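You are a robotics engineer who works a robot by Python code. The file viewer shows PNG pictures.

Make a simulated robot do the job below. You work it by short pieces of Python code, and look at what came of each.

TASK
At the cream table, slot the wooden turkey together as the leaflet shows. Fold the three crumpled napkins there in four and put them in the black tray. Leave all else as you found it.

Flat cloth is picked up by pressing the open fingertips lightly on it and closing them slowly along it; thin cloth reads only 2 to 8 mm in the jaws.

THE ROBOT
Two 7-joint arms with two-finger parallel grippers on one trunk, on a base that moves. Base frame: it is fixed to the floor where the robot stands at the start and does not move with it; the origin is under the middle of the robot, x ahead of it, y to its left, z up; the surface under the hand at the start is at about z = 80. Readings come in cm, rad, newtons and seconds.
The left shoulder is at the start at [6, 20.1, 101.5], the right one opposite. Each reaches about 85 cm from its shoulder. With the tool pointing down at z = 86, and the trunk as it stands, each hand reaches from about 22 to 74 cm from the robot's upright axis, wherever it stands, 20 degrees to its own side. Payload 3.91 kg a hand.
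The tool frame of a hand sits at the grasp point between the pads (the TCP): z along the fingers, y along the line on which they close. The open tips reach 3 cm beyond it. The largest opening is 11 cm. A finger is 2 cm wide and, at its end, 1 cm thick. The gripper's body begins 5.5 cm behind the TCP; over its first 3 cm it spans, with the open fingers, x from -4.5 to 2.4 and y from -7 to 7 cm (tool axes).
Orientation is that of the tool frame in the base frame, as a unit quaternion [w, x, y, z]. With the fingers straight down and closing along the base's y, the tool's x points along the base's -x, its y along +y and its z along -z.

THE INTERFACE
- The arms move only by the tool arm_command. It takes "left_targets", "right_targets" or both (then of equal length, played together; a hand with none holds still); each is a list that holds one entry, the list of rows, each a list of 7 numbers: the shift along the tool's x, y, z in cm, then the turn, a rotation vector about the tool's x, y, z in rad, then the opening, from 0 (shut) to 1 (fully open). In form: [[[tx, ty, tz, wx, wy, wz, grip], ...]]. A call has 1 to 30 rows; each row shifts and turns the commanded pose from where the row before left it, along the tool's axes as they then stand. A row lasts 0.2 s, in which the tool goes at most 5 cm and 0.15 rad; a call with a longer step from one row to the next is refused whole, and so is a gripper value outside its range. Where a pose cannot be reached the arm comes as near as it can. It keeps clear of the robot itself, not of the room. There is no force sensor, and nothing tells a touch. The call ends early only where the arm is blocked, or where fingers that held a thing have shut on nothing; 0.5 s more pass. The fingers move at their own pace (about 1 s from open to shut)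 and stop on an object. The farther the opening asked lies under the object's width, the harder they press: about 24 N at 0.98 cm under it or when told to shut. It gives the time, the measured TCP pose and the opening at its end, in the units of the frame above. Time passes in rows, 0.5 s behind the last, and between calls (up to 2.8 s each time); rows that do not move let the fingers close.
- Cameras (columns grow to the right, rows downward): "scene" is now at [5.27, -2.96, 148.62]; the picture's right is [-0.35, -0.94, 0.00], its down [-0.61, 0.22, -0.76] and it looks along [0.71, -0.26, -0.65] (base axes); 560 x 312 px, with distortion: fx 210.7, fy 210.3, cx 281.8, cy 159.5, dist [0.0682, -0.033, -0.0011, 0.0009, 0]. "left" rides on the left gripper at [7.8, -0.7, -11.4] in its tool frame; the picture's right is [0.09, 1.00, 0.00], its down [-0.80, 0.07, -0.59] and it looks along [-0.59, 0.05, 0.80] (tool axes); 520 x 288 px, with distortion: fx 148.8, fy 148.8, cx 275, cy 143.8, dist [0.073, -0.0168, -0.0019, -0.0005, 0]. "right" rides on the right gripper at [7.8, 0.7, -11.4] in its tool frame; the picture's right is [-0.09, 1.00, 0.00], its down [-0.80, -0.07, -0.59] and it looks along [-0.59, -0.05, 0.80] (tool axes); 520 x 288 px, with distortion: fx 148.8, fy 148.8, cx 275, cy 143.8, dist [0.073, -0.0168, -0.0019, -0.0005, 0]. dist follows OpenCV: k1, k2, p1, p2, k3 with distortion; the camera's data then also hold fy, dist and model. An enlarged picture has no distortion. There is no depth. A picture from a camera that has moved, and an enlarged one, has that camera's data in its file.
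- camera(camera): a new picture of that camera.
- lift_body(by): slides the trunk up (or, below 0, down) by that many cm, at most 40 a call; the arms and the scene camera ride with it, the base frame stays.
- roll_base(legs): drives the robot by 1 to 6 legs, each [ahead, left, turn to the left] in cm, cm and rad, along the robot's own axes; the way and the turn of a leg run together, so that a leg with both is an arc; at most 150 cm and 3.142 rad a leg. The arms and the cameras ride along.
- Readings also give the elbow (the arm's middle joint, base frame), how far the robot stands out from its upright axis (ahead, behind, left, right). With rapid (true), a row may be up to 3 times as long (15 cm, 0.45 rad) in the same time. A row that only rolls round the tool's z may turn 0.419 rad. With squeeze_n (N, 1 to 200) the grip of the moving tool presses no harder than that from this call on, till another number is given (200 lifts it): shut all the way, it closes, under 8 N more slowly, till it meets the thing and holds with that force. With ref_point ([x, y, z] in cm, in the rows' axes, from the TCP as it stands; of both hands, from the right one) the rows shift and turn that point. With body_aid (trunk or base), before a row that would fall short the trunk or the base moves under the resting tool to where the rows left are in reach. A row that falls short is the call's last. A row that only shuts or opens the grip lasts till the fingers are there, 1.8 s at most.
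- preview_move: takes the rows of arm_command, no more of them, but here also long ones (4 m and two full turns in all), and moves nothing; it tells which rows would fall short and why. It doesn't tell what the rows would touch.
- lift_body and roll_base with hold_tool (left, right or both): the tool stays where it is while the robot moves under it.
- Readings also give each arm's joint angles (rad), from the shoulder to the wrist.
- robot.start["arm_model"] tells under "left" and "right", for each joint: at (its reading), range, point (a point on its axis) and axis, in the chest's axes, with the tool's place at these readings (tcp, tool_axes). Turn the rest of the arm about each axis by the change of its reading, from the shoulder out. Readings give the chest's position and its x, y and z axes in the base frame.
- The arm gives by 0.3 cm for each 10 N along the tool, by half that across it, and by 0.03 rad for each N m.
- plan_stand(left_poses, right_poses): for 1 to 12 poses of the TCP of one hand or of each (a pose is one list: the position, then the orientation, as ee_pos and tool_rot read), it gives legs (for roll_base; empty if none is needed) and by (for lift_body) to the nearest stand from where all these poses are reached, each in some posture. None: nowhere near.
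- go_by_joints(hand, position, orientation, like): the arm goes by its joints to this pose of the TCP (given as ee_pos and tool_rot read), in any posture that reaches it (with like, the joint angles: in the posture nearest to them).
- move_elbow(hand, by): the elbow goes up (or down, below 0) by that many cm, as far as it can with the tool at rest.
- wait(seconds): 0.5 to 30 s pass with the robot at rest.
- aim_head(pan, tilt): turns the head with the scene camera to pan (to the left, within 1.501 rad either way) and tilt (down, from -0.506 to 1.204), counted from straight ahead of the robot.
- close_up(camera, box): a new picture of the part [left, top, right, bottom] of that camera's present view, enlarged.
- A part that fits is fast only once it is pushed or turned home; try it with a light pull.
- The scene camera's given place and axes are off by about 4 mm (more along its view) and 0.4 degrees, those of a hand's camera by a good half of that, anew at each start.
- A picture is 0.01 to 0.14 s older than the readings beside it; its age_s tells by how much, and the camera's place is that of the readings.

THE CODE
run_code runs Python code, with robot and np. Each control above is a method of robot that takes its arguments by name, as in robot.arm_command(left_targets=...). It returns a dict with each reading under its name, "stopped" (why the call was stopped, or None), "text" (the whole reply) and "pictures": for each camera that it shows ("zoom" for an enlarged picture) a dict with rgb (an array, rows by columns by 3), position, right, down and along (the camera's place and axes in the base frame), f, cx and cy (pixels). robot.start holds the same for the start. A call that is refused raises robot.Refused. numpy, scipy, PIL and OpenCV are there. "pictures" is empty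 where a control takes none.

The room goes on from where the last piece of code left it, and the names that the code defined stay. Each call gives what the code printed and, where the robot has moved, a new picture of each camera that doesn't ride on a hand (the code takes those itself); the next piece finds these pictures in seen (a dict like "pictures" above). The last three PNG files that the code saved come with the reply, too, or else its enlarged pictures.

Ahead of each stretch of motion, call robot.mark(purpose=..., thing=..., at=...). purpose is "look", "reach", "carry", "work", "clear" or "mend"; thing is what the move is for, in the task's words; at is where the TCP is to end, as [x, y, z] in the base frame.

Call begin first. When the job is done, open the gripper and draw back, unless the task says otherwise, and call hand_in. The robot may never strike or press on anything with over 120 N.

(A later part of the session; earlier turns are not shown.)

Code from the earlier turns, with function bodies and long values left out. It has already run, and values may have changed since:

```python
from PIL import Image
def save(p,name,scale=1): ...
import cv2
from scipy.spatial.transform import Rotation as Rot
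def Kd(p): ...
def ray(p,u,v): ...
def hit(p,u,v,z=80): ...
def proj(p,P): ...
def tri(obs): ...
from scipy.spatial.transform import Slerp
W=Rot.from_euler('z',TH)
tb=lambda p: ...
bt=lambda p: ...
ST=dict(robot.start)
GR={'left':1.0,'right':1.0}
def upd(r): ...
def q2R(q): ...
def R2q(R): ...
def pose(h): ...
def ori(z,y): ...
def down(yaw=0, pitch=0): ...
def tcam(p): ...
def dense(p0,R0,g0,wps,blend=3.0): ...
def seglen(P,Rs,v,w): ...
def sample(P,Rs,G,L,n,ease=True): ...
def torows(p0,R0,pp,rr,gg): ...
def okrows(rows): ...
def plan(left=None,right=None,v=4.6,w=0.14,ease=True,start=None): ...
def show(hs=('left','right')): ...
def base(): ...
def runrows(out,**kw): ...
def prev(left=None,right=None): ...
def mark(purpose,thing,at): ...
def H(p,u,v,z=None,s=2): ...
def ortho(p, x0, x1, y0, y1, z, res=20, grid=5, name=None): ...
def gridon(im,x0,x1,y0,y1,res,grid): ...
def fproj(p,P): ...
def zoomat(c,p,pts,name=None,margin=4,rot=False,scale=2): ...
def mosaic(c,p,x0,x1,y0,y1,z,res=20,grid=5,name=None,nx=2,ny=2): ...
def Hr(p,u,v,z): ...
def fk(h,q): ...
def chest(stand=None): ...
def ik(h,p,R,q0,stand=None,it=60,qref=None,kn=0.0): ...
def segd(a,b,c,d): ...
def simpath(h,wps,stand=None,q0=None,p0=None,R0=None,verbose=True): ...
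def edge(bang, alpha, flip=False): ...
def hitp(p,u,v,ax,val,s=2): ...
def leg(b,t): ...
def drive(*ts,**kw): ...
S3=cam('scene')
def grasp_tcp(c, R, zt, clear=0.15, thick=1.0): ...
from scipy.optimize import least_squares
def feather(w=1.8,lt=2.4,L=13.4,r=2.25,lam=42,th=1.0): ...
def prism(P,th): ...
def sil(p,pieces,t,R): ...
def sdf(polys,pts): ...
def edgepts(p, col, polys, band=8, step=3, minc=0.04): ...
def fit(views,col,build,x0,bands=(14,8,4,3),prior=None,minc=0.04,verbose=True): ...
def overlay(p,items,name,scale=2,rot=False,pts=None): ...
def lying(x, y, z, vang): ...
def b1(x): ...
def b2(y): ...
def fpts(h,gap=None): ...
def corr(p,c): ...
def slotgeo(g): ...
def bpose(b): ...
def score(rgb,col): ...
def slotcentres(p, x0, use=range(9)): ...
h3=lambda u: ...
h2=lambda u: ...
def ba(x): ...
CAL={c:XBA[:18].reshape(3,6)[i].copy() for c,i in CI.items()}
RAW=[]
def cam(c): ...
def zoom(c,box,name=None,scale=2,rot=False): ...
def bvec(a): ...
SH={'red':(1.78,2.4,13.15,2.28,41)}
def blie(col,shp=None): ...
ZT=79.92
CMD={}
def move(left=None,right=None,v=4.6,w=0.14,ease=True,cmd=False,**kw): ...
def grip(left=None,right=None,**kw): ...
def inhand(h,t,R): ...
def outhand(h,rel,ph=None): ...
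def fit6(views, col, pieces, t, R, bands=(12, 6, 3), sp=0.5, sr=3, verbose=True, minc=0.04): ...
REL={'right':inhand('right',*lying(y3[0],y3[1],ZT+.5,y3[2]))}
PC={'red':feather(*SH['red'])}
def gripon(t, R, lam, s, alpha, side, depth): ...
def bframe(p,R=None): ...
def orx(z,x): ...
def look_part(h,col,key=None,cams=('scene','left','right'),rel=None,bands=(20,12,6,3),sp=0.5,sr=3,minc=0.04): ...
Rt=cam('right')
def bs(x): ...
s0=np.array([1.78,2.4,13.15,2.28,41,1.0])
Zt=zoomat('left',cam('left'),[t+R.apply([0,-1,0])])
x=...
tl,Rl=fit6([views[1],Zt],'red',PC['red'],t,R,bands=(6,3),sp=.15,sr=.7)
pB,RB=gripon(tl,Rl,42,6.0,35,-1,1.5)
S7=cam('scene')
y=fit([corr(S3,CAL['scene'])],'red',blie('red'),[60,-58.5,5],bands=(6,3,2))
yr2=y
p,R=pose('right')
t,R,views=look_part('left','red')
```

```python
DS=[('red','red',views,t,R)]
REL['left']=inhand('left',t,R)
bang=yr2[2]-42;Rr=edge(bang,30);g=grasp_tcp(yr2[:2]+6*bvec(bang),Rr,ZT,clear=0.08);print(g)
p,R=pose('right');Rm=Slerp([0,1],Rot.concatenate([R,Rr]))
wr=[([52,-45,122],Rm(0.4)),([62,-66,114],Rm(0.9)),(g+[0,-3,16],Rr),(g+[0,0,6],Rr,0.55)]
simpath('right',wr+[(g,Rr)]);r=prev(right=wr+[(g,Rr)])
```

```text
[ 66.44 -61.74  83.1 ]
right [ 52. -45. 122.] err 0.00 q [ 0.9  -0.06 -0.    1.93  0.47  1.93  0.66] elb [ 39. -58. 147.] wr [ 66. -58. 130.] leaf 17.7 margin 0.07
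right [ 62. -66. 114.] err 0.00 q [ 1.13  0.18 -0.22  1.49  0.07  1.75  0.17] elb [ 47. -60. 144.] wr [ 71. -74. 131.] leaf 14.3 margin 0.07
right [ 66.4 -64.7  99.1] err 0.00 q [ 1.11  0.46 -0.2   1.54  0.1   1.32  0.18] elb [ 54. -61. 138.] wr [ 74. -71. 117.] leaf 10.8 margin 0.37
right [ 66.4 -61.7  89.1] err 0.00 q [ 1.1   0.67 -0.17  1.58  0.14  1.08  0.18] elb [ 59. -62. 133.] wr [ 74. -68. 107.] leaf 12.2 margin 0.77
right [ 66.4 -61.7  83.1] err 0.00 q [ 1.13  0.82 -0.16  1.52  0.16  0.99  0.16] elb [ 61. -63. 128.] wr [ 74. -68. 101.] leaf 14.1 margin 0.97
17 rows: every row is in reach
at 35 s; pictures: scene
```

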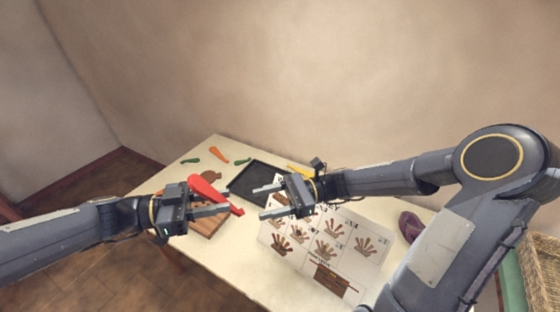

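```python
from scipy.spatial import cKDTree
def boxpts(x,y,z,d=1.0):
    g=[np.linspace(a,b,max(2,int(abs(b-a)/d)+1)) for a,b in(x,y,z)];P=np.stack(np.meshgrid(*g,indexing='ij'),-1).reshape(-1,3)
    k=np.zeros(len(P),bool)
    for i,(a,b) in enumerate((x,y,z)): k|=np.isclose(P[:,i],a)|np.isclose(P[:,i],b)
    return P[k]
def handpts(gap,fingers=True):
    P=[boxpts((-2.4,2.4),(-7,7),(-8.5,-5.5)),boxpts((-4.7,-2.4),(-1.8,1.8),(-12,-7.5)),boxpts((-2.8,2.8),(-6,6),(-12,-8.5)),boxpts((6,10),(-2.3,2.3),(-14.5,-10.5)),boxpts((-4,4),(-4,4),(-22,-12))]
    if fingers:
        for s in(1,-1):
            P+=[boxpts((-1,1),(s*gap/2,s*(gap/2+1)),(.5,3),.5),boxpts((-1,1),(s*gap/2,s*(gap/2+1.6)),(-5.5,.5),.5)]
    return np.vstack(P)
def quad(a,b,c,d,n=45):
    u,v=np.meshgrid(np.linspace(0,1,n),np.linspace(0,1,n));u=u.reshape(-1,1);v=v.reshape(-1,1)
    return (1-u)*(1-v)*np.array(a)+u*(1-v)*np.array(b)+u*v*np.array(c)+(1-u)*v*np.array(d)
OB={'leaflet':np.vstack([quad([51.3,-8.3,81],[47.3,-50.5,80.5],[65,-54.4,105],[68.5,-10,105.3])])}
def clear(h,wps,obs=None,start=None,extra=None,fingers=True):
    p0,R0=start or pose(h);P,Rs,G=dense(p0,R0,GR[h],wps);L=seglen(P,Rs,1,.05);pp,rr,gg=sample(P,Rs,G,L,int(L.sum())+2,False)
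    out={}
    for nm,O in (obs or OB).items():
        T=cKDTree(O);best=(99,)
        for i in range(len(pp)):
            Hp=handpts(max(gg[i]*11,2),fingers)
            if extra is not None: Hp=np.vstack([Hp,extra])
            Q=rr[i].apply(Hp)+pp[i];d,_=T.query(Q);j=d.argmin()
            if d[j]<best[0]: best=(round(d[j],1),pp[i].round(1),Hp[j].round(1))
        out[nm]=best
    print(out)
wr=[([52,-45,122],Rm(0.35)),([62,-68,114],Rm(0.85)),(g+[0,-5,16],Rr),(g+[0,-1,6],Rr,0.55)]
clear('right',wr+[(g,Rr)])
```

```text
{'leaflet': (np.float64(4.7), array([ 66.4, -62.7,  88.9]), array([ 10. ,   2.3, -10.5]))}
at 35 s; pictures: none, as the robot has not moved
```

```python
mark('reach','red feather',g)
move(right=wr)
def look_lying(h,col,y0,key=None,bands=(20,12,6,3),scene=True,minc=0.04):
    pc=PC[key or col];bb=lambda y:(pc,*lying(y[0],y[1],ZT+.5,y[2]));_,t,R=bb(y0);V=R.apply(np.vstack(pc))+t
    p=cam(h);v=zoomat(h,p,V,margin=12)
    y=fit([v],col,bb,y0,bands,minc=minc);overlay(v,[sil(v,*bb(y))],'a.png',pts=fpts(h))
    if scene:
        p=cam('scene');v2=zoomat('scene',p,V,margin=12);overlay(v2,[sil(v2,*bb(y))],'b.png')
    return y
y=look_lying('right','red',yr2);show(['right'])
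```

```text
fit [ 60.71 -57.17   1.59] [(142, 0.24)]
right p [ 66.41 -62.82  89.21] z [-0.37  0.32 -0.87] y [0.65 0.76 0.  ] gap 6.05 q [1.103, 0.665, -0.194, 1.562, 0.157, 1.098, 0.159] elb [ 58.3  -61.88 133.  ]
at 40 s; pictures: scene, a.png, b.png
```

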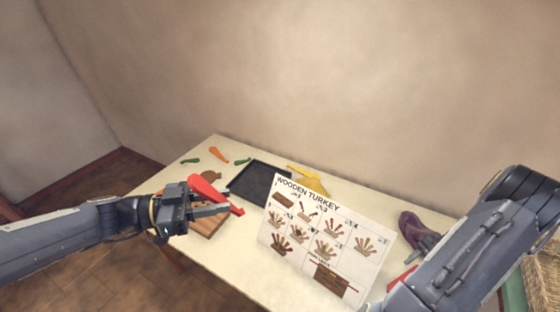

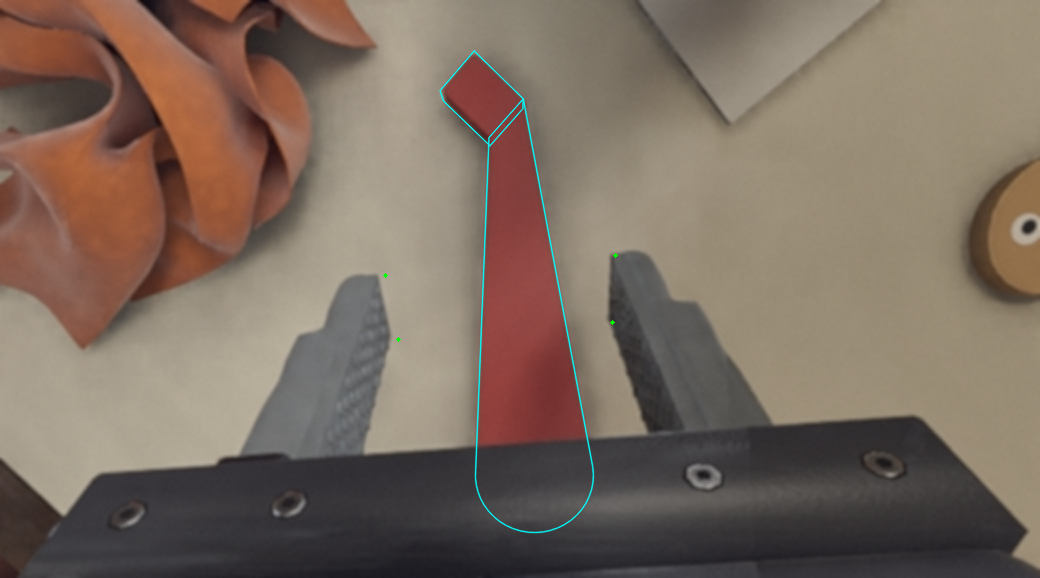

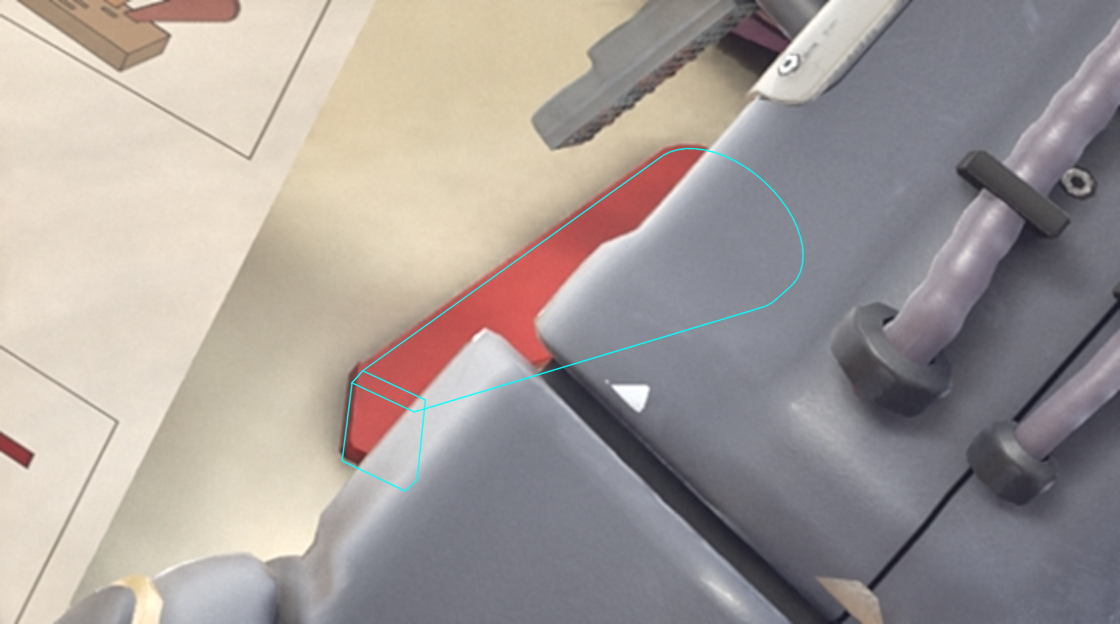

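```python
bang=y[2]-42;Rr=edge(bang,30);g=grasp_tcp(y[:2]+6*bvec(bang),Rr,ZT,clear=0.06)
mark('reach','red feather',g)
move(right=[(g+[0,0,2.5],Rr,0.5),(g,Rr,0.45)],v=2.5)
y1=look_lying('right','red',y,scene=False);show(['right'])
if np.linalg.norm(y1[:2]-y[:2])<0.6:
    grip(right=0);y1=look_lying('right','red',y1,scene=False)
for c in('left','right'):
    A=[];
    for cc,p,(pp,RR) in RAW:
        if cc==c: A.append(np.r_[RR.inv().apply(p['position']-pp),RR.inv().apply(p['along'])*57.3,RR.inv().apply(p['right'])*57.3])
    print(c);print(np.unique(np.round(A,2),axis=0))
```

```text
fit [ 60.75 -57.19   1.54] [(132, 0.21)]
right p [ 66.36 -61.97  83.12] z [-0.38  0.33 -0.86] y [0.65 0.76 0.  ] gap 4.83 q [1.117, 0.82, -0.178, 1.508, 0.178, 1.009, 0.141] elb [ 60.78 -62.38 128.4 ]
gaps 3.08 2.97
fit [ 60.66 -57.36   1.91] [(132, 0.23)]
left
[[  7.77  -0.64 -11.44 -33.93   3.01  46.08   5.03  57.08  -0.01]
 [  7.78  -0.67 -11.43 -33.95   3.09  46.06   5.09  57.07  -0.07]
 [  7.79  -0.65 -11.43 -33.98   3.04  46.04   5.14  57.06   0.03]]
right
[[  7.68   0.72 -11.48 -33.98  -3.04  46.04  -5.09  57.08   0.01]
 [  7.68   0.73 -11.48 -33.99  -2.96  46.04  -5.04  57.08  -0.05]
 [  7.69   0.71 -11.47 -34.03  -2.94  46.01  -5.02  57.08  -0.07]
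 [  7.69   0.75 -11.48 -33.99  -3.12  46.02  -5.03  57.08   0.15]
 [  7.73   0.58 -11.45 -33.91  -3.07  46.09  -5.13  57.07   0.03]
 [  7.73   0.6  -11.44 -33.9   -3.1   46.09  -5.11  57.07   0.08]
 [  7.74   0.58 -11.45 -33.96  -3.1   46.06  -5.09  57.08   0.09]
 [  7.81   0.68 -11.45 -33.95  -3.39  46.04  -5.17  57.06   0.4 ]
 [  7.83   0.52 -11.42 -34.1   -2.74  45.97  -4.82  57.1   -0.17]]
at 43 s; pictures: scene, a.png
```

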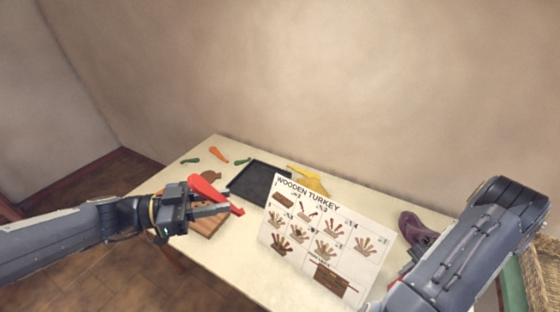

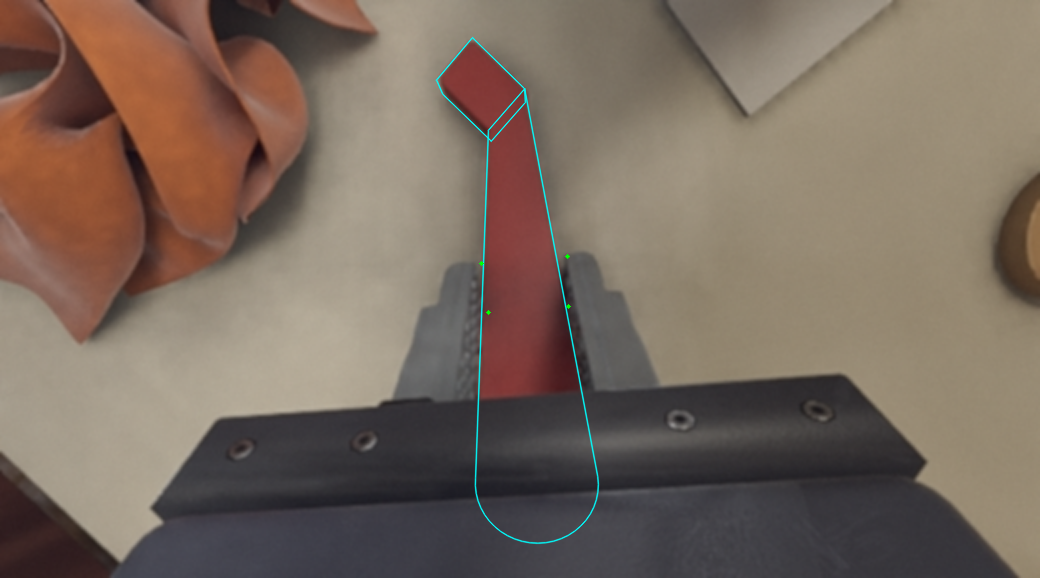

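```python
REL['right']=inhand('right',*lying(y1[0],y1[1],ZT+.5,y1[2]))
BLK=np.array([55.03,19.57,83.05,-0.3])
GEO=[3.0,3.0,1.915,1.11,4.0,4.12,2.92]
SL=slotgeo(GEO)
def slotpose(i,flip=False,blk=None):
    t,R=bpose(BLK if blk is None else blk);c=t+R.apply(SL[i].mean(0))
    M=np.array([[0,-1,0],[0,0,1],[-1,0,0]]).T if not flip else np.array([[0,1,0],[0,0,1],[1,0,0]]).T
    return c,R*Rot.from_matrix(M)
def handfor(h,t,R,rel=None):
    rel=rel or REL[h];Rh=R*rel[1].inv();return t-Rh.apply(rel[0]),Rh
pl,Rl_=handfor('left',*slotpose(0,True));pr,Rr_=handfor('right',*slotpose(4))
print(pl,Rl_.as_matrix()[:,2],pr,Rr_.as_matrix()[:,2])
pcl=bframe([42,18,120],Rl_);pcr=bframe([42,-22,120],Rr_)
Rm=Slerp([0,1],Rot.concatenate([Rr,pcr[1]]))
wr=[(g+[0,-1,6],Rr),(g+[-1,-6,16],Rr),([62,-68,114],Rm(0.1)),([58,-50,122],Rm(0.55)),pcr]
ex=REL['right'][1].apply(np.vstack(PC['red']))+REL['right'][0]
clear('right',wr,extra=ex)
qr=simpath('right',wr);ql=simpath('left',[pcl])
stB=(0,19.5,0,114.5)
simpath('right',[(pr+[0,0,4],Rr_),(pr,Rr_)],stB,qr);simpath('left',[(pl+[0,0,4],Rl_),(pl,Rl_)],stB,ql);
r=prev(right=wr)
```

```text
[54.21 30.14 87.86] [ 0.82 -0.4  -0.4 ] [52.27  8.8  88.66] [ 0.86  0.33 -0.38]
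{'leaflet': (np.float64(4.9), array([ 66.4, -62.9,  88.9]), array([ 10. ,   2.3, -10.5]))}
right [ 66.4 -63.   89.1] err 0.00 q [ 1.11  0.67 -0.2   1.56  0.16  1.1   0.15] elb [ 59. -62. 133.] wr [ 74. -70. 107.] leaf 14.5 margin 0.90
right [ 65.4 -68.   99.1] err 0.00 q [ 1.16  0.47 -0.24  1.51  0.11  1.35  0.09] elb [ 54. -62. 138.] wr [ 73. -75. 117.] leaf 14.3 margin 0.66
right [ 62. -68. 114.] err 0.00 q [ 1.18  0.1  -0.24  1.54  0.11  1.6  -0.03] elb [ 44. -59. 145.] wr [ 68. -75. 132.] leaf 13.7 margin 0.41
right [ 58. -50. 122.] err 0.00 q [ 1.   -0.48 -0.1   2.03  0.48  1.33 -0.29] elb [ 26. -54. 147.] wr [ 54. -62. 138.] leaf 15.0 margin 0.46
right [ 59.5 -25.5 120. ] err 0.00 q [ 0.36 -0.22  0.14  2.39  1.76  0.4  -1.52] elb [ 35. -61. 146.] wr [ 52. -43. 128.] leaf 17.0 margin 0.27
left [ 30.9   2.6 120. ] err 0.00 q [-0.04 -0.19 -0.08  2.38  1.78  0.27 -1.51] elb [ -8. -18. 146.] wr [ 13.  -4. 128.] leaf 36.1 margin 0.26
right [52.3  8.8 92.7] err 0.52 q [ 0.21  1.05  0.13  2.12  2.83  1.07 -2.84] elb [ 35. -12. 128.] wr [ 35.   2. 100.] leaf 24.9 margin 0.03
right [52.3  8.8 88.7] err 0.00 q [ 0.24  1.18  0.11  2.05  2.8   1.12 -2.84] elb [ 36. -12. 124.] wr [35.  2. 96.] leaf 29.8 margin 0.06
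left [54.2 30.1 91.9] err 0.00 q [ 0.06  1.04 -0.07  2.03  2.72  0.99 -2.59] elb [ 35.  47. 130.] wr [ 37.  38. 100.] leaf 44.7 margin 0.14
left [54.2 30.1 87.9] err 0.00 q [ 0.09  1.17 -0.08  1.96  2.7   1.05 -2.6 ] elb [ 37.  47. 126.] wr [37. 38. 96.] leaf 46.0 margin 0.17
18 rows: every row is in reach
at 43 s; pictures: scene
```

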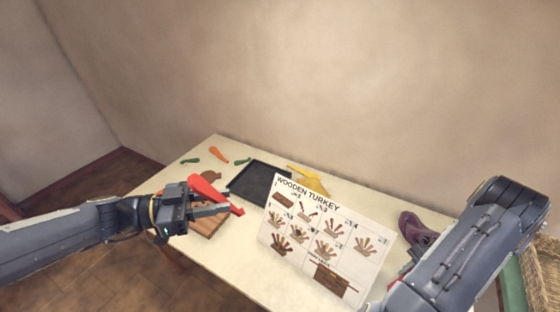

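```python
wr=[(g+[0,-1,6],Rr),(g+[-1,-6,16],Rr),([60,-68,117],Rr)]
clear('right',wr,extra=ex)
mark('carry','red feather',pr+[0,0,12])
move(right=wr,v=4)
print(ST['right_finger_gap'])
drive((2,19.5,0))
upd(robot.aim_head(pan=0.0,tilt=0.85))
show()
def jtarget(h,p,R,seed):
    q,e,er,pts=ik(h,p,R,seed,it=80,qref=seed,kn=0.1);return q,e
def jpath(h,q1,q0=None):
    c,Rc=chest();q0=np.array(ST[h+'_joint angles'] if q0 is None else q0)
    for s in np.linspace(0,1,7):
        t_,Rt_,pts,_=fk(h,q0+s*(q1-q0));print('  ',(Rc.apply(t_)+c).round(0),(Rc*Rt_).apply([0,0,1]).round(1),(Rc*Rt_).apply([1,0,0]).round(1))
hl=pl+[-2,3,14];hr=pr+[-2,-8,16]
qL,e=jtarget('left',hl,Rl_,[0.1,0.7,-0.1,2.1,-.4,-.8,.5]);print(qL,e);jpath('left',qL)
qR,e=jtarget('right',hr,Rr_,[0.2,0.7,-0.1,2.1,-.4,-.8,.5]);print(qR,e);jpath('right',qR)
```

```text
{'leaflet': (np.float64(4.9), array([ 66.4, -62.9,  88.9]), array([ 10. ,   2.3, -10.5]))}
2.97
base [ 2.72 18.53] -0.3 None
left p [ 39.82  21.78 123.88] z [-0.06 -1.   -0.08] y [ 1.   -0.05 -0.07] gap 3.08 q [-0.073, 0.276, -0.072, 2.032, 1.229, 1.337, -2.194] elb [ 17.81  49.27 145.3 ]
right p [ 14.33 -33.43 116.89] z [-0.04  0.5  -0.87] y [ 1.    0.07 -0.  ] gap 2.97 q [1.126, 0.063, -0.253, 1.522, 0.01, 1.731, 0.124] elb [  9.13 -14.84 145.6 ]
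[ 0.13  0.64 -0.03  2.29 -0.51 -0.85  0.59] 2.5433559371059917e-14
   [ 40.  22. 124.] [-0.1 -1.  -0.1] [-0.1  0.1 -1. ]
   [ 41.  24. 113.] [ 0.  -0.9 -0.5] [-0.5  0.4 -0.8]
   [ 43.  29. 104.] [ 0.1 -0.6 -0.8] [-0.8  0.4 -0.5]
   [45. 34. 99.] [ 0.3 -0.4 -0.9] [-0.9  0.3 -0.4]
   [49. 37. 97.] [ 0.5 -0.2 -0.8] [-0.9  0.  -0.5]
   [51. 37. 99.] [ 0.7 -0.2 -0.7] [-0.7 -0.2 -0.7]
   [ 52.  33. 102.] [ 0.8 -0.4 -0.4] [-0.6 -0.5 -0.6]
[ 0.19  0.51 -0.01  2.38 -0.5  -0.85  0.58] 3.726117541341095e-14
   [ 15. -34. 117.] [-0.   0.5 -0.9] [-0.1  0.9  0.5]
   [ 21. -35. 109.] [-0.1  0.3 -1. ] [-0.2  0.9  0.3]
   [ 29. -35. 103.] [ 0.  0. -1.] [-0.4  0.9  0. ]
   [ 38. -31.  99.] [ 0.2 -0.1 -1. ] [-0.5  0.8 -0.2]
   [ 46. -22.  98.] [ 0.5 -0.1 -0.9] [-0.6  0.7 -0.4]
   [ 50. -11. 100.] [ 0.8  0.1 -0.7] [-0.6  0.6 -0.6]
   [ 50.   1. 105.] [ 0.9  0.3 -0.4] [-0.5  0.6 -0.6]
at 51 s; pictures: scene
```

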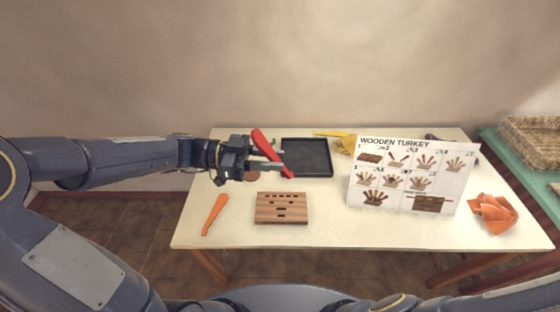

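```python
def fitblock(views,b0,use=range(9),bands=(6,4,3),fixz=True):
    S=[SL[i] for i in use]
    x=fit(views,'dark',lambda x:(S,*bpose(x)),b0,bands,prior=lambda x:[(x[2]-b0[2])/(0.005 if fixz else 0.3)],minc=0.15);return x
S8=cam('scene');Zb8=zoomat('scene',S8,[[43,8,83],[58,31,83],[43,31,80]])
BLK=fitblock([Zb8],BLK,bands=(8,5,3));overlay(Zb8,[sil(Zb8,SL,*bpose(BLK))],'a.png')
def gobj(h,p,R,like):
    r=upd(robot.go_by_joints(hand=h,position=[float(a) for a in tb(p)],orientation=R2q(W*R),like=[float(a) for a in like]));CMD[h]=(np.array(p),R)
    if r['stopped']: print(r['stopped'])
mark('carry','red feather',hl)
gobj('left',hl,Rl_,qL)
mark('carry','red feather',hr)
gobj('right',hr,Rr_,qR)
show()
```

```text
fit [54.97 19.64 83.05 -0.34] [(281, 0.25)]
Traceback (most recent call last):
  File "code41", line 10, in <module>
    gobj('left',hl,Rl_,qL)
    ~~~~^^^^^^^^^^^^^^^^^^
  File "code41", line 7, in gobj
    r=upd(robot.go_by_joints(hand=h,position=[float(a) for a in tb(p)],orientation=R2q(W*R),like=[float(a) for a in like]));CMD[h]=(np.array(p),R)
          ~~~~~~~~~~~~~~~~~~^^^^^^^^^^^^^^^^^^^^^^^^^^^^^^^^^^^^^^^^^^^^^^^^^^^^^^^^^^^^^^^^^^^^^^^^^^^^^^^^^^^^^^^^^^^^^^
Refused: it found no way there; nothing moved
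at 51 s; pictures: scene, a.png
```

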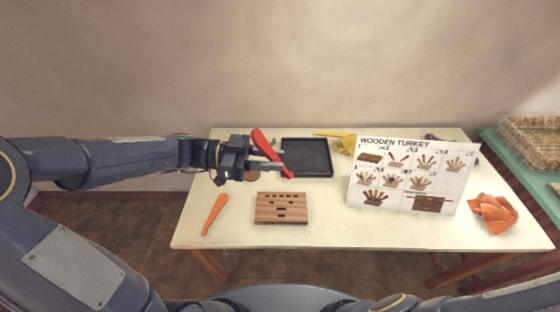

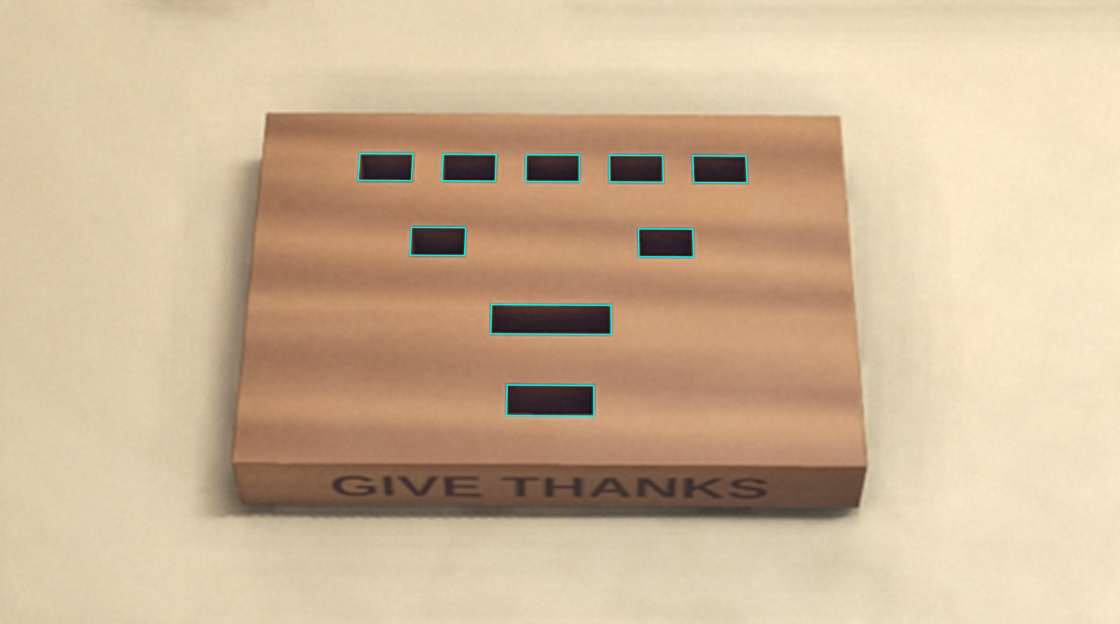

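```python
def jpose(h,q):
    c,Rc=chest();t_,Rt_,_,_=fk(h,q);return Rc.apply(t_)+c,Rc*Rt_
q0=np.array(ST['left_joint angles']);qm=q0+0.85*(qL-q0);qm[1]-=.1;qm[4]=-0.35;qm[6]=0.3
pm,Rm_=jpose('left',qm);print(pm,qm);jpath('left',qm)
pl,Rl_=handfor('left',*slotpose(0,True));pr,Rr_=handfor('right',*slotpose(4))
mark('carry','red feather',pl+[0,0,4])
gobj('left',pm,Rm_,qm);show(['left'])
simpath('left',[(pl+[0,0,4],Rl_),(pl,Rl_)]);
```

```text
[ 52.85  36.96 103.15] [ 0.1   0.48 -0.03  2.25 -0.35 -0.52  0.3 ]
   [ 40.  22. 124.] [-0.1 -1.  -0.1] [-0.1  0.1 -1. ]
   [ 41.  24. 114.] [ 0.  -0.9 -0.4] [-0.4  0.4 -0.8]
   [ 42.  28. 107.] [ 0.1 -0.7 -0.7] [-0.7  0.5 -0.6]
   [ 45.  33. 102.] [ 0.3 -0.5 -0.9] [-0.8  0.3 -0.4]
   [ 48.  37. 100.] [ 0.4 -0.3 -0.9] [-0.9  0.1 -0.5]
   [ 51.  38. 101.] [ 0.6 -0.2 -0.7] [-0.8 -0.1 -0.6]
   [ 53.  37. 103.] [ 0.8 -0.3 -0.6] [-0.6 -0.3 -0.7]
Traceback (most recent call last):
  File "code42", line 7, in <module>
    gobj('left',pm,Rm_,qm);show(['left'])
    ~~~~^^^^^^^^^^^^^^^^^^
  File "code41", line 7, in gobj
    r=upd(robot.go_by_joints(hand=h,position=[float(a) for a in tb(p)],orientation=R2q(W*R),like=[float(a) for a in like]));CMD[h]=(np.array(p),R)
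          ~~~~~~~~~~~~~~~~~~^^^^^^^^^^^^^^^^^^^^^^^^^^^^^^^^^^^^^^^^^^^^^^^^^^^^^^^^^^^^^^^^^^^^^^^^^^^^^^^^^^^^^^^^^^^^^^
Refused: it found no way there; nothing moved
at 51 s; pictures: scene
```

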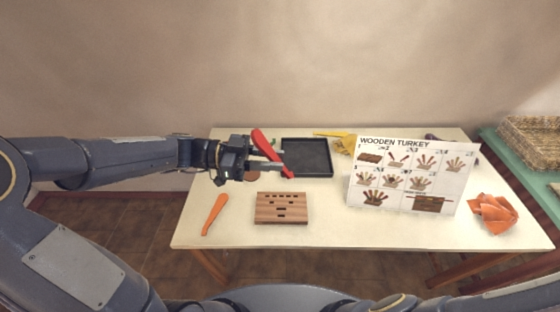

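```python
r=prev(left=[(pl+[0,0,4],Rl_),(pl,Rl_)]);print({k:v for k,v in r.items() if k not in('pictures','text')})
simpath('left',[(pl+[0,0,4],Rl_),(pl,Rl_)])
wl=[jpose('left',q0+s*(qL-q0)) for s in np.linspace(0,1,9)[1:]]+[(pl+[0,0,4],Rl_),(pl,Rl_)]
r=prev(left=wl);simpath('left',wl)
print(robot.plan_stand(left_poses=[list(map(float,tb(pl)))+R2q(W*Rl_)])['text'])
```

```text
12 rows: every row is in reach
{'stopped': None, 'every row is in reach': ''}
left [54.2 30.2 91.9] err 0.00 q [ 0.09  1.03 -0.09  2.12  2.69  1.07 -2.61] elb [ 38.  47. 130.] wr [ 37.  38. 100.] leaf 41.9 margin 0.17
left [54.2 30.2 87.9] err 0.00 q [ 0.12  1.16 -0.1   2.05  2.67  1.13 -2.62] elb [ 40.  47. 126.] wr [37. 38. 96.] leaf 46.1 margin 0.19
21 rows: every row is in reach
left [ 41.1  23.2 115.2] err 0.00 q [-0.13  0.32 -0.16  2.06  1.03  1.09 -1.86] elb [ 20.  48. 145.] wr [ 41.  42. 123.] leaf 44.2 margin 0.59
left [ 42.   26.4 107.8] err 0.00 q [-0.2   0.38 -0.27  2.1   0.87  0.84 -1.56] elb [ 21.  47. 145.] wr [ 41.  42. 121.] leaf 44.3 margin 0.56
left [ 43.4  30.5 102.3] err 0.00 q [-0.27  0.44 -0.38  2.13  0.79  0.6  -1.33] elb [ 23.  45. 145.] wr [ 40.  42. 119.] leaf 45.9 margin 0.52
left [45.4 34.2 98.9] err 0.00 q [-0.28  0.49 -0.42  2.16  0.87  0.34 -1.26] elb [ 24.  45. 144.] wr [ 39.  42. 117.] leaf 48.9 margin 0.49
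left [47.8 36.6 97.5] err 0.00 q [ 0.19  0.5   0.11  2.19  1.16 -0.08 -1.5 ] elb [ 25.  52. 141.] wr [ 39.  42. 115.] leaf 50.9 margin 0.46
left [50.2 37.2 97.7] err 0.00 q [ 0.67  0.66  0.66  2.23  0.73 -0.44 -1.12] elb [ 25.  60. 135.] wr [ 38.  42. 113.] leaf 51.2 margin 0.43
left [51.9 35.9 99.3] err 0.00 q [ 0.89  0.84  0.9   2.26  0.42 -0.62 -0.86] elb [ 25.  65. 129.] wr [ 36.  41. 112.] leaf 49.2 margin 0.39
left [ 52.2  33.1 101.9] err 0.00 q [ 1.05  1.08  1.09  2.29  0.17 -0.67 -0.7 ] elb [ 24.  68. 121.] wr [ 35.  41. 110.] leaf 46.2 margin 0.36
left [54.2 30.2 91.9] err 0.00 q [ 1.    1.44  0.92  2.12 -0.11 -0.74 -0.75] elb [ 27.  67. 109.] wr [ 37.  38. 100.] leaf 44.7 margin 0.40
left [54.2 30.2 87.9] err 0.00 q [ 1.03  1.55  0.87  2.05 -0.22 -0.7  -0.75] elb [ 26.  66. 105.] wr [37. 38. 96.] leaf 46.1 margin 0.51
legs: []
by: 0.0
at 51 s; pictures: scene
```

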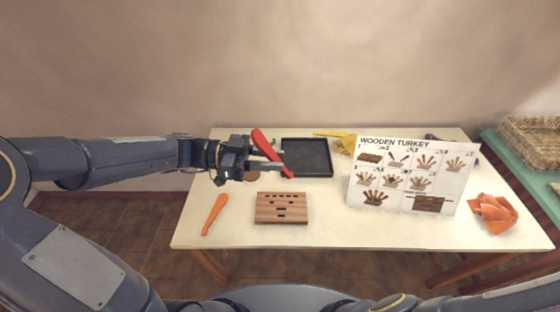

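```python
p,R=pose('right');Rm=Slerp([0,1],Rot.concatenate([R,Rr_]))
wr=[([36,-12,111],Rm(0.55)),(pr+[-2,-4,9],Rr_),(pr+[0,0,4.2],Rr_)]
p,R=pose('left');Rm=Slerp([0,1],Rot.concatenate([R,Rl_]))
wl=[([46,27,109],Rm(0.55)),(pl+[-1,1,8],Rl_),(pl+[0,0,3.6],Rl_)]
simpath('right',wr+[(pr,Rr_)]);r=prev(right=wr+[(pr,Rr_)]);clear('right',wr,extra=ex)
r=prev(right=wr,left=wl)
```

```text
right [ 36. -12. 111.] err 0.00 q [ 0.7  -0.22  0.08  2.32  0.6   0.65 -0.17] elb [  3.  -8. 147.] wr [ 25. -18. 127.] leaf 32.8 margin 0.33
right [50.2  4.9 97.7] err 0.00 q [ 0.1   0.84 -0.04  2.34  2.79  1.13 -2.69] elb [ 34. -12. 135.] wr [ 32.  -2. 105.] leaf 24.5 margin 0.08
right [52.2  8.9 92.9] err 1.69 q [ 0.05  1.06  0.    2.2   2.83  1.2  -2.74] elb [ 38.  -9. 130.] wr [ 34.   2. 101.] leaf 26.1 margin 0.03
right [52.2  8.9 88.7] err 0.40 q [ 0.1   1.2  -0.01  2.12  2.83  1.26 -2.76] elb [ 40.  -9. 125.] wr [34.  2. 96.] leaf 29.9 margin 0.03
14 rows: right hand would fall short: row 14 (row 14: joint 1, 2 at its end (1 is at the shoulder); short by 2.3 cm and 0.0 rad; another posture of the arm reaches the last pose; with body_aid the robot looks for a place from which the rows are in reach)
{'leaflet': (np.float64(12.4), array([52.2,  8.9, 92.9]), array([-2.4, -7. , -5.5]))}
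13 rows: every row is in reach
at 51 s; pictures: scene
```

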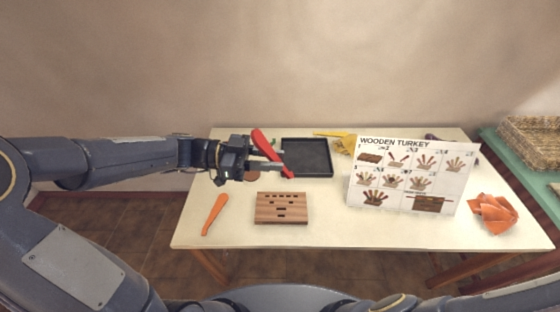

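```python
for X0,zc in[(2.7,114.5),(-8,101),(-12,90),(-12,80),(-14,72),(-5,72)]:
    st=(X0,19.5,0,zc)
    for h,pp,RR,seed in(('left',pl,Rl_,[0,0.6,-0.1,2,1.5,.8,-1.5]),('right',pr,Rr_,[0.2,0.6,0.1,2,1.5,.8,-1.5])):
        q,e,er,pts=ik(h,pp,RR,seed,st,it=80,qref=seed,kn=0.05);print(X0,zc,h,q,round(e,2),pts[3].round(0))
q0=np.array(ST['right_joint angles'])
qR,e=jtarget('right',pr+[0,-6,24],Rot.from_euler('y',8,degrees=True)*Rr_,[0.2,0.5,-0.1,2.1,-.4,-.8,.5]);print(qR,e);jpath('right',qR)
```

```text
2.7 114.5 left [-0.12  1.21 -0.31  2.05  2.73  1.22 -2.42] 0.0 [ 40.  40. 127.]
2.7 114.5 right [-0.03  1.2  -0.17  2.13  2.83  1.3  -2.59] 0.2 [ 40.  -4. 126.]
-8 101 left [-0.32  0.89 -0.44  1.84  2.56  0.74 -2.05] 0.0 [ 23.  39. 124.]
-8 101 right [-0.33  0.85 -0.39  1.94  2.77  0.78 -2.24] 0.0 [ 22.  -1. 125.]
-12 90 left [-0.35  0.69 -0.38  1.67  2.23  0.41 -1.72] 0.0 [ 14.  42. 117.]
-12 90 right [-0.47  0.66 -0.49  1.78  2.53  0.44 -1.93] 0.0 [ 13.  -1. 118.]
-12 80 left [-0.33  0.51 -0.25  1.57  1.45  0.21 -0.97] 0.0 [ 10.  45. 110.]
-12 80 right [-0.43  0.46 -0.31  1.67  2.07  0.13 -1.54] 0.0 [  8.  -5. 111.]
-14 72 left [-0.66  0.58 -0.74  1.33  1.09  0.47 -0.38] 0.0 [  7.  39. 103.]
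-14 72 right [-0.77  0.52 -0.77  1.44  1.06  0.33 -0.34] 0.0 [  4.   0. 104.]
-5 72 left [-0.89  0.32 -0.79  1.68  0.99  0.3  -0.4 ] 0.0 [  8.  43. 105.]
-5 72 right [ 0.11  0.2   0.49  1.76  2.1  -0.22 -1.68] 0.0 [  8. -13. 103.]
[ 0.08  0.23  0.11  2.24 -0.37 -0.3   0.72] 1.645241144660824e-13
   [ 15. -34. 117.] [-0.   0.5 -0.9] [-0.1  0.9  0.5]
   [ 22. -34. 112.] [-0.1  0.3 -1. ] [-0.2  0.9  0.3]
   [ 30. -32. 108.] [ 0.   0.1 -1. ] [-0.4  0.9  0.1]
   [ 39. -28. 106.] [ 0.2 -0.  -1. ] [-0.5  0.9 -0.1]
   [ 47. -20. 106.] [ 0.5 -0.  -0.9] [-0.6  0.7 -0.3]
   [ 52.  -9. 109.] [ 0.7  0.1 -0.7] [-0.6  0.6 -0.5]
   [ 52.   3. 113.] [ 0.8  0.3 -0.5] [-0.6  0.6 -0.6]
at 51 s; pictures: none, as the robot has not moved
```

```python
qR=np.array([0.25,0.42,0.0,2.2,-0.3,-0.42,0.5]);jpath('right',qR);pm,Rm_=jpose('right',qR)
simpath('right',[(pr+[0,0,4],Rr_),(pr,Rr_)],q0=qR)
mark('carry','red feather',pr+[0,0,4])
try:
    gobj('right',pm,Rm_,qR);show(['right'])
    r=prev(right=[(pr+[0,0,4],Rr_),(pr,Rr_)])
except robot.Refused as e: print(e)
```

```text
[ 15. -34. 117.] [-0.   0.5 -0.9] [-0.1  0.9  0.5]
   [ 21. -35. 110.] [-0.1  0.3 -1. ] [-0.2  0.9  0.3]
   [ 29. -34. 105.] [ 0.   0.1 -1. ] [-0.4  0.9  0.1]
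   [ 37. -31. 102.] [ 0.2 -0.  -1. ] [-0.5  0.9 -0.1]
   [ 44. -26. 101.] [ 0.4 -0.1 -0.9] [-0.6  0.8 -0.3]
   [ 50. -17. 101.] [ 0.6 -0.  -0.8] [-0.6  0.7 -0.5]
   [ 54.  -7. 104.] [ 0.8  0.1 -0.6] [-0.5  0.6 -0.6]
right [52.2  8.9 92.7] err 0.00 q [ 0.11  1.07  0.06  2.2  -0.25 -1.19  0.35] elb [ 38. -10. 129.] wr [ 34.   2. 100.] leaf 17.3 margin 0.39
right [52.2  8.9 88.7] err 0.00 q [ 0.14  1.2   0.03  2.12 -0.3  -1.25  0.34] elb [ 40. -10. 125.] wr [34.  2. 96.] leaf 29.9 margin 0.53
right p [ 53.5   -7.34 103.66] z [ 0.8   0.13 -0.59] y [0.28 0.78 0.55] gap 2.97 q [0.244, 0.417, -0.009, 2.189, -0.328, -0.408, 0.534] elb [ 21.52 -15.26 142.4 ]
5 rows: every row is in reach
at 56 s; pictures: scene
```

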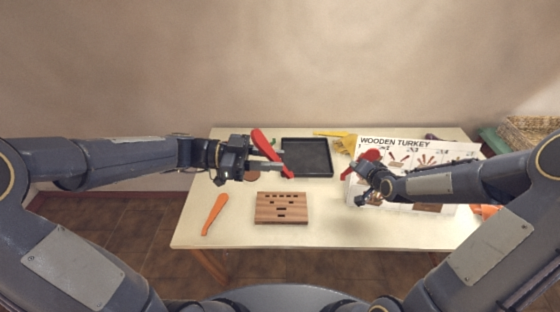

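```python
wr=[(pr+[0,-4,10],Slerp([0,1],Rot.concatenate([pose('right')[1],Rr_]))(0.6)),(pr+[0,-1,6],Rr_),(pr+[0,0,3.6],Rr_)]
mark('carry','red feathers',pl+[0,0,3.6])
r=prev(right=wr,left=wl)
if 'every row' in r['text']:
    move(right=wr,left=wl,v=4);show()
    for c,n in zip(('scene','left','right'),'abc'):
        p=cam(c);zoomat(c,p,[[55,28,82],[55,11,82],[55,28,90],[55,11,90],[46,19,83]],n+'.png',rot=(c!='scene'))
```

```text
12 rows: every row is in reach
left p [54.18 30.16 91.54] z [ 0.82 -0.41 -0.4 ] y [ 0.04  0.74 -0.67] gap 3.08 q [0.033, 1.038, -0.147, 2.112, 2.688, 1.091, -2.555] elb [ 37.66  45.43 130.2 ]
right p [52.2   8.85 92.18] z [ 0.87  0.33 -0.38] y [0.01 0.74 0.67] gap 2.97 q [0.089, 1.073, 0.031, 2.189, -0.257, -1.194, 0.367] elb [ 37.81  -9.65 128.7 ]
at 60 s; pictures: scene, a.png, b.png, c.png
```

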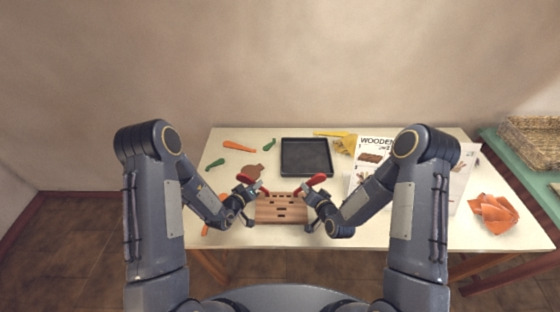

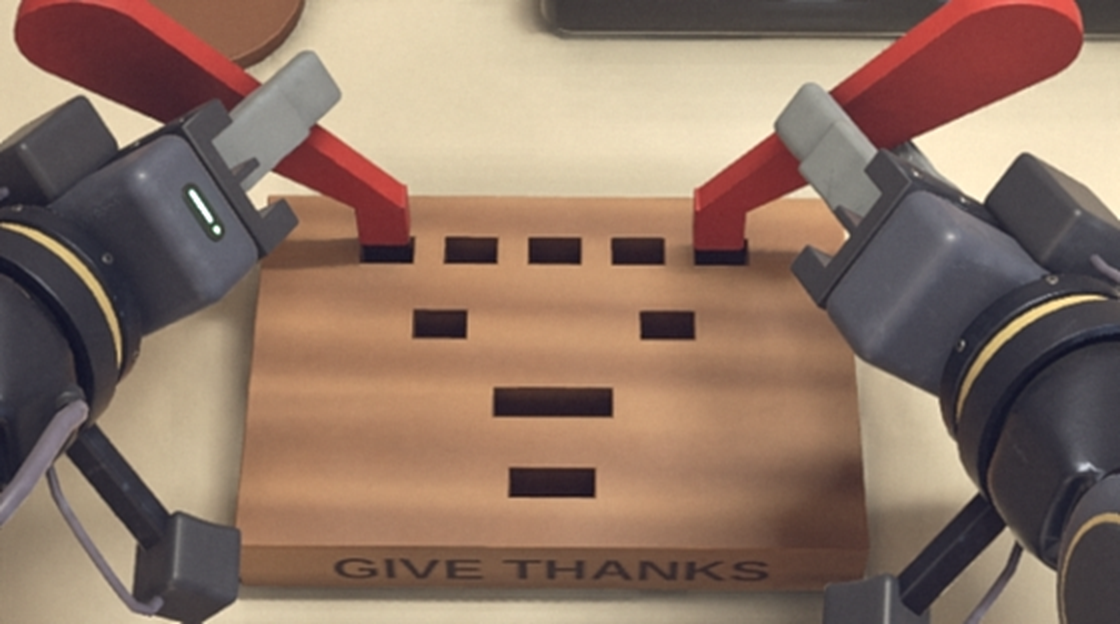

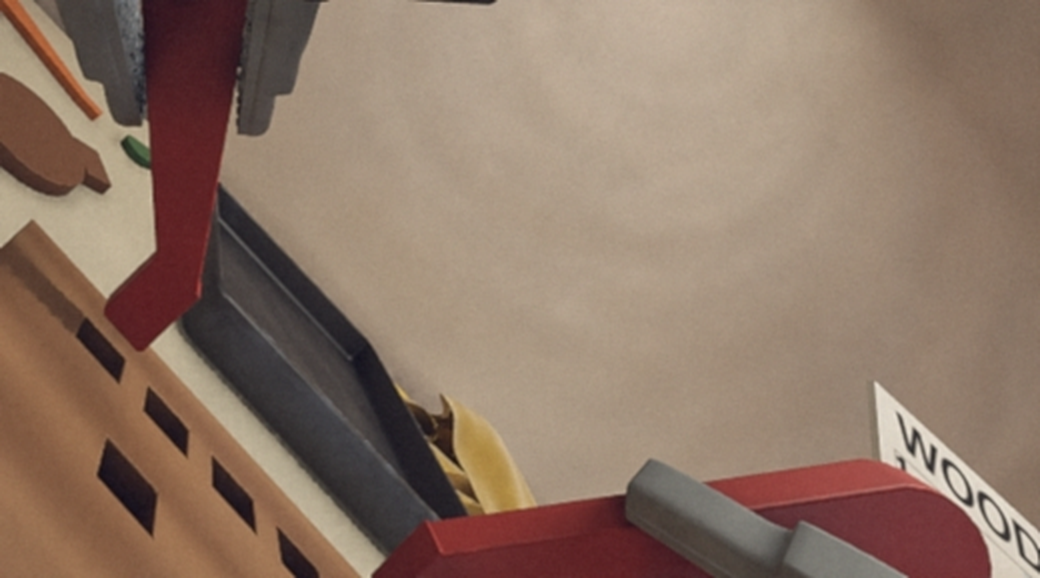

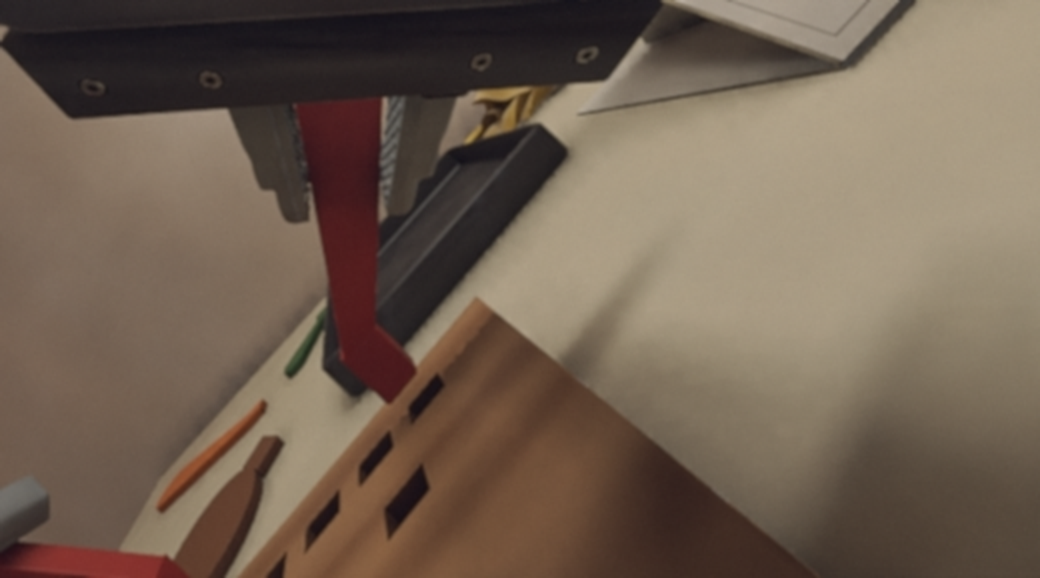

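```python
def visible(p,V,m=3):
    uv=fproj(p,V);hh,ww=p['rgb'].shape[:2];return (uv[:,0]>m)&(uv[:,1]>m)&(uv[:,0]<ww-m)&(uv[:,1]<hh-m)
def register(c,p,use,blk=None,sp=.25,sr=.25,bands=(10,6,3),name=None):
    tB,RB=bpose(BLK if blk is None else blk)
    use=[i for i in use if visible(p,RB.apply(SL[i])+tB).all()]
    if not use: return np.zeros(6),None
    S=[SL[i] for i in use];v=zoomat(c,p,RB.apply(np.vstack(S))+tB,margin=6);x=np.zeros(6)
    for band in bands:
        e=edgepts(v,'dark',sil(corr(v,x),S,tB,RB),band,step=2,minc=0.25)
        if len(e)<10: print(c,'no slots');return np.zeros(6),None
        o=least_squares(lambda x:np.r_[sdf(sil(corr(v,x),S,tB,RB),e),x[:3]/sp*1.5,x[3:]/sr*1.5],x,loss='cauchy',f_scale=max(.7,band/4));x=o.x
    d=np.abs(sdf(sil(corr(v,x),S,tB,RB),e));print(c,'reg',x,len(e),np.median(d).round(2))
    return x,corr(v,x)
def measure(items,use=range(9),cams=('scene','left','right'),bands=(12,6,3),pics=True,sr=2,minc=0.04):
    # items: (hand,col,key,slot,flip); returns the part poses in the frame in which the block is at BLK
    P={c:cam(c) for c in cams};X={};VS={}
    for c in cams: X[c],VS[c]=register(c,P[c],use[c] if isinstance(use,dict) else use)
    out=[];ims={c:[] for c in cams}
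    for h,col,key,si,flip in items:
        pc=PC[key];t,R=outhand(h,REL[h]);V=R.apply(np.vstack(pc))+t;ts,Rs=slotpose(si,flip);views=[];tv=[]
        for c in cams:
            if VS[c] is None: continue
            k=visible(P[c],V)
            if k.sum()>3: views.append(corr(zoomat(c,P[c],V[k],margin=8),X[c]))
            Vt=np.vstack([R.apply(pc[0])+t,ts+[0,0,0],ts+[0,1.5,0],ts-[0,1.5,0]])
            if visible(P[c],Vt).all():
                z=corr(zoomat(c,P[c],Vt,margin=3),X[c]);tv.append((c,z))
                if c!='scene': views.append(z)
        t,R=fit6(views,col,pc,t,R,bands,sp=.4,sr=sr,minc=minc)
        tabb=t+R.apply([0,pc[0][:,1].min(),0]);RB=bpose(BLK)[1]
        print(h,'tab bottom vs slot',RB.inv().apply(tabb-ts),'origin z',round(t[2]-ts[2],2),'rot(deg)',np.degrees((R*Rs.inv()).as_rotvec()))
        out.append((t,R))
        for c,z in tv: ims[c].append(overlay(z,[sil(z,pc,t,R),sil(z,SL,*bpose(BLK))],None,2 if len(items)==1 else 1.5,rot=(c!='scene')))
    if pics:
        for c,n in zip(cams,'abc'):
            if ims[c]: Image.fromarray(np.ascontiguousarray(np.hstack([i[:min(a.shape[0] for a in ims[c])] for i in ims[c]]))).save(n+'.png')
    return out
IT=[('left','red','red',0,True),('right','red','red',4,False)]
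M=measure(IT)
```

```text
scene reg [ 0.02 -0.   -0.17  0.03 -0.01  0.02] 394 0.05
left no slots
right reg [-0.01 -0.23  0.04  0.02 -0.06  0.3 ] 113 0.05
fit [-0.03  0.14 -0.27 -2.02 -2.16 -0.47] [(144, 0.23)]
left tab bottom vs slot [0.06 0.05 1.04] origin z 3.42 rot(deg) [-0.63 -1.99 -2.4 ]
fit [ 0.02  0.17 -0.06  0.92  1.25 -0.01] [(149, 0.44), (137, 0.49), (165, 0.45)]
right tab bottom vs slot [0.06 0.11 1.06] origin z 3.44 rot(deg) [-0.24 -0.91  1.16]
at 60 s; pictures: a.png, c.png
```

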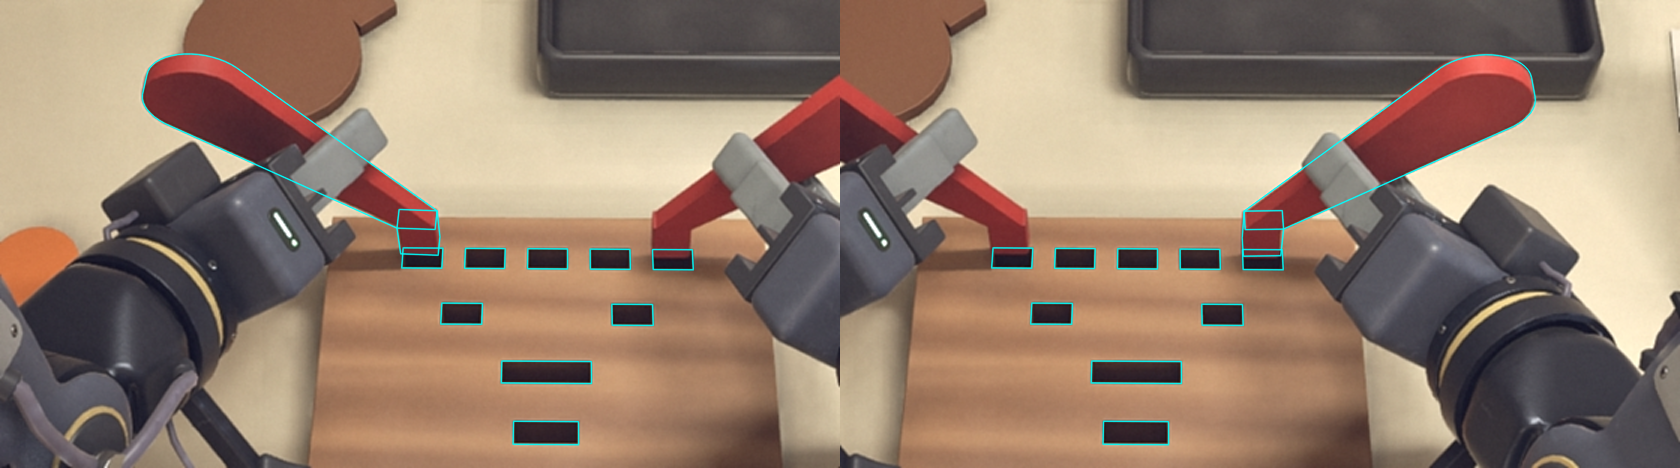

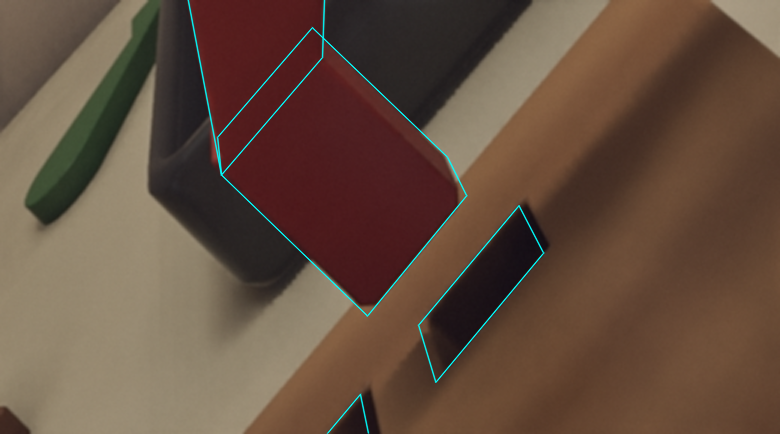

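```python
def register(c,p,use,blk=None,sp=.25,sr=.25,bands=(6,4,3),name=None):
    tB,RB=bpose(BLK if blk is None else blk)
    use=[i for i in use if visible(p,RB.apply(SL[i])+tB).all()]
    if not use: return np.zeros(6),None
    S=[SL[i] for i in use];V=RB.apply(np.vstack(S))+tB;v=zoomat(c,p,V,margin=8);x=np.zeros(6)
    sc=score(v['rgb'],'dark');m=np.zeros(sc.shape,np.float32)
    for Q in sil(v,S,tB,RB): cv2.fillPoly(m,[np.round(Q*16).astype(np.int32)],1,cv2.LINE_8,4)
    ring=cv2.dilate(m,np.ones((7,7)))-m;T=m/m.sum()-ring/ring.sum()
    dist=np.linalg.norm(V.mean(0)-v['position']);rr=int(v['f']*0.7/dist)+2
    cc=cv2.matchTemplate(np.pad(sc.astype(np.float32),rr,mode='edge'),T.astype(np.float32),cv2.TM_CCORR);j,i=np.unravel_index(cc.argmax(),cc.shape)
    tgt=fproj(v,V)+[i-rr,j-rr]
    x=least_squares(lambda x:np.r_[(fproj(corr(v,x),V)-tgt).ravel(),x[:3]/sp,x[3:]/sr],x).x
    for band in bands:
        e=edgepts(v,'dark',sil(corr(v,x),S,tB,RB),band,step=2,minc=0.15)
        if len(e)<10: print(c,'no slots');return np.zeros(6),None
        o=least_squares(lambda x:np.r_[sdf(sil(corr(v,x),S,tB,RB),e),x[:3]/sp*1.5,x[3:]/sr*1.5],x,loss='soft_l1',f_scale=max(.7,band/4));x=o.x
    d=np.abs(sdf(sil(corr(v,x),S,tB,RB),e));print(c,'reg',x,len(e),np.median(d).round(2))
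    if name: overlay(v,[sil(corr(v,x),S,tB,RB)],name,rot=c!='scene')
    return x,corr(v,x)
for c,n in(('left','a.png'),('right','b.png')):
    x,v=register(c,cam(c),range(9),name=n)
```

```text
left reg [0.13 0.12 0.11 0.89 0.49 0.11] 171 0.2
right reg [ 0.12 -0.11 -0.1   0.3  -0.12  0.34] 159 0.03
at 60 s; pictures: a.png, b.png
```

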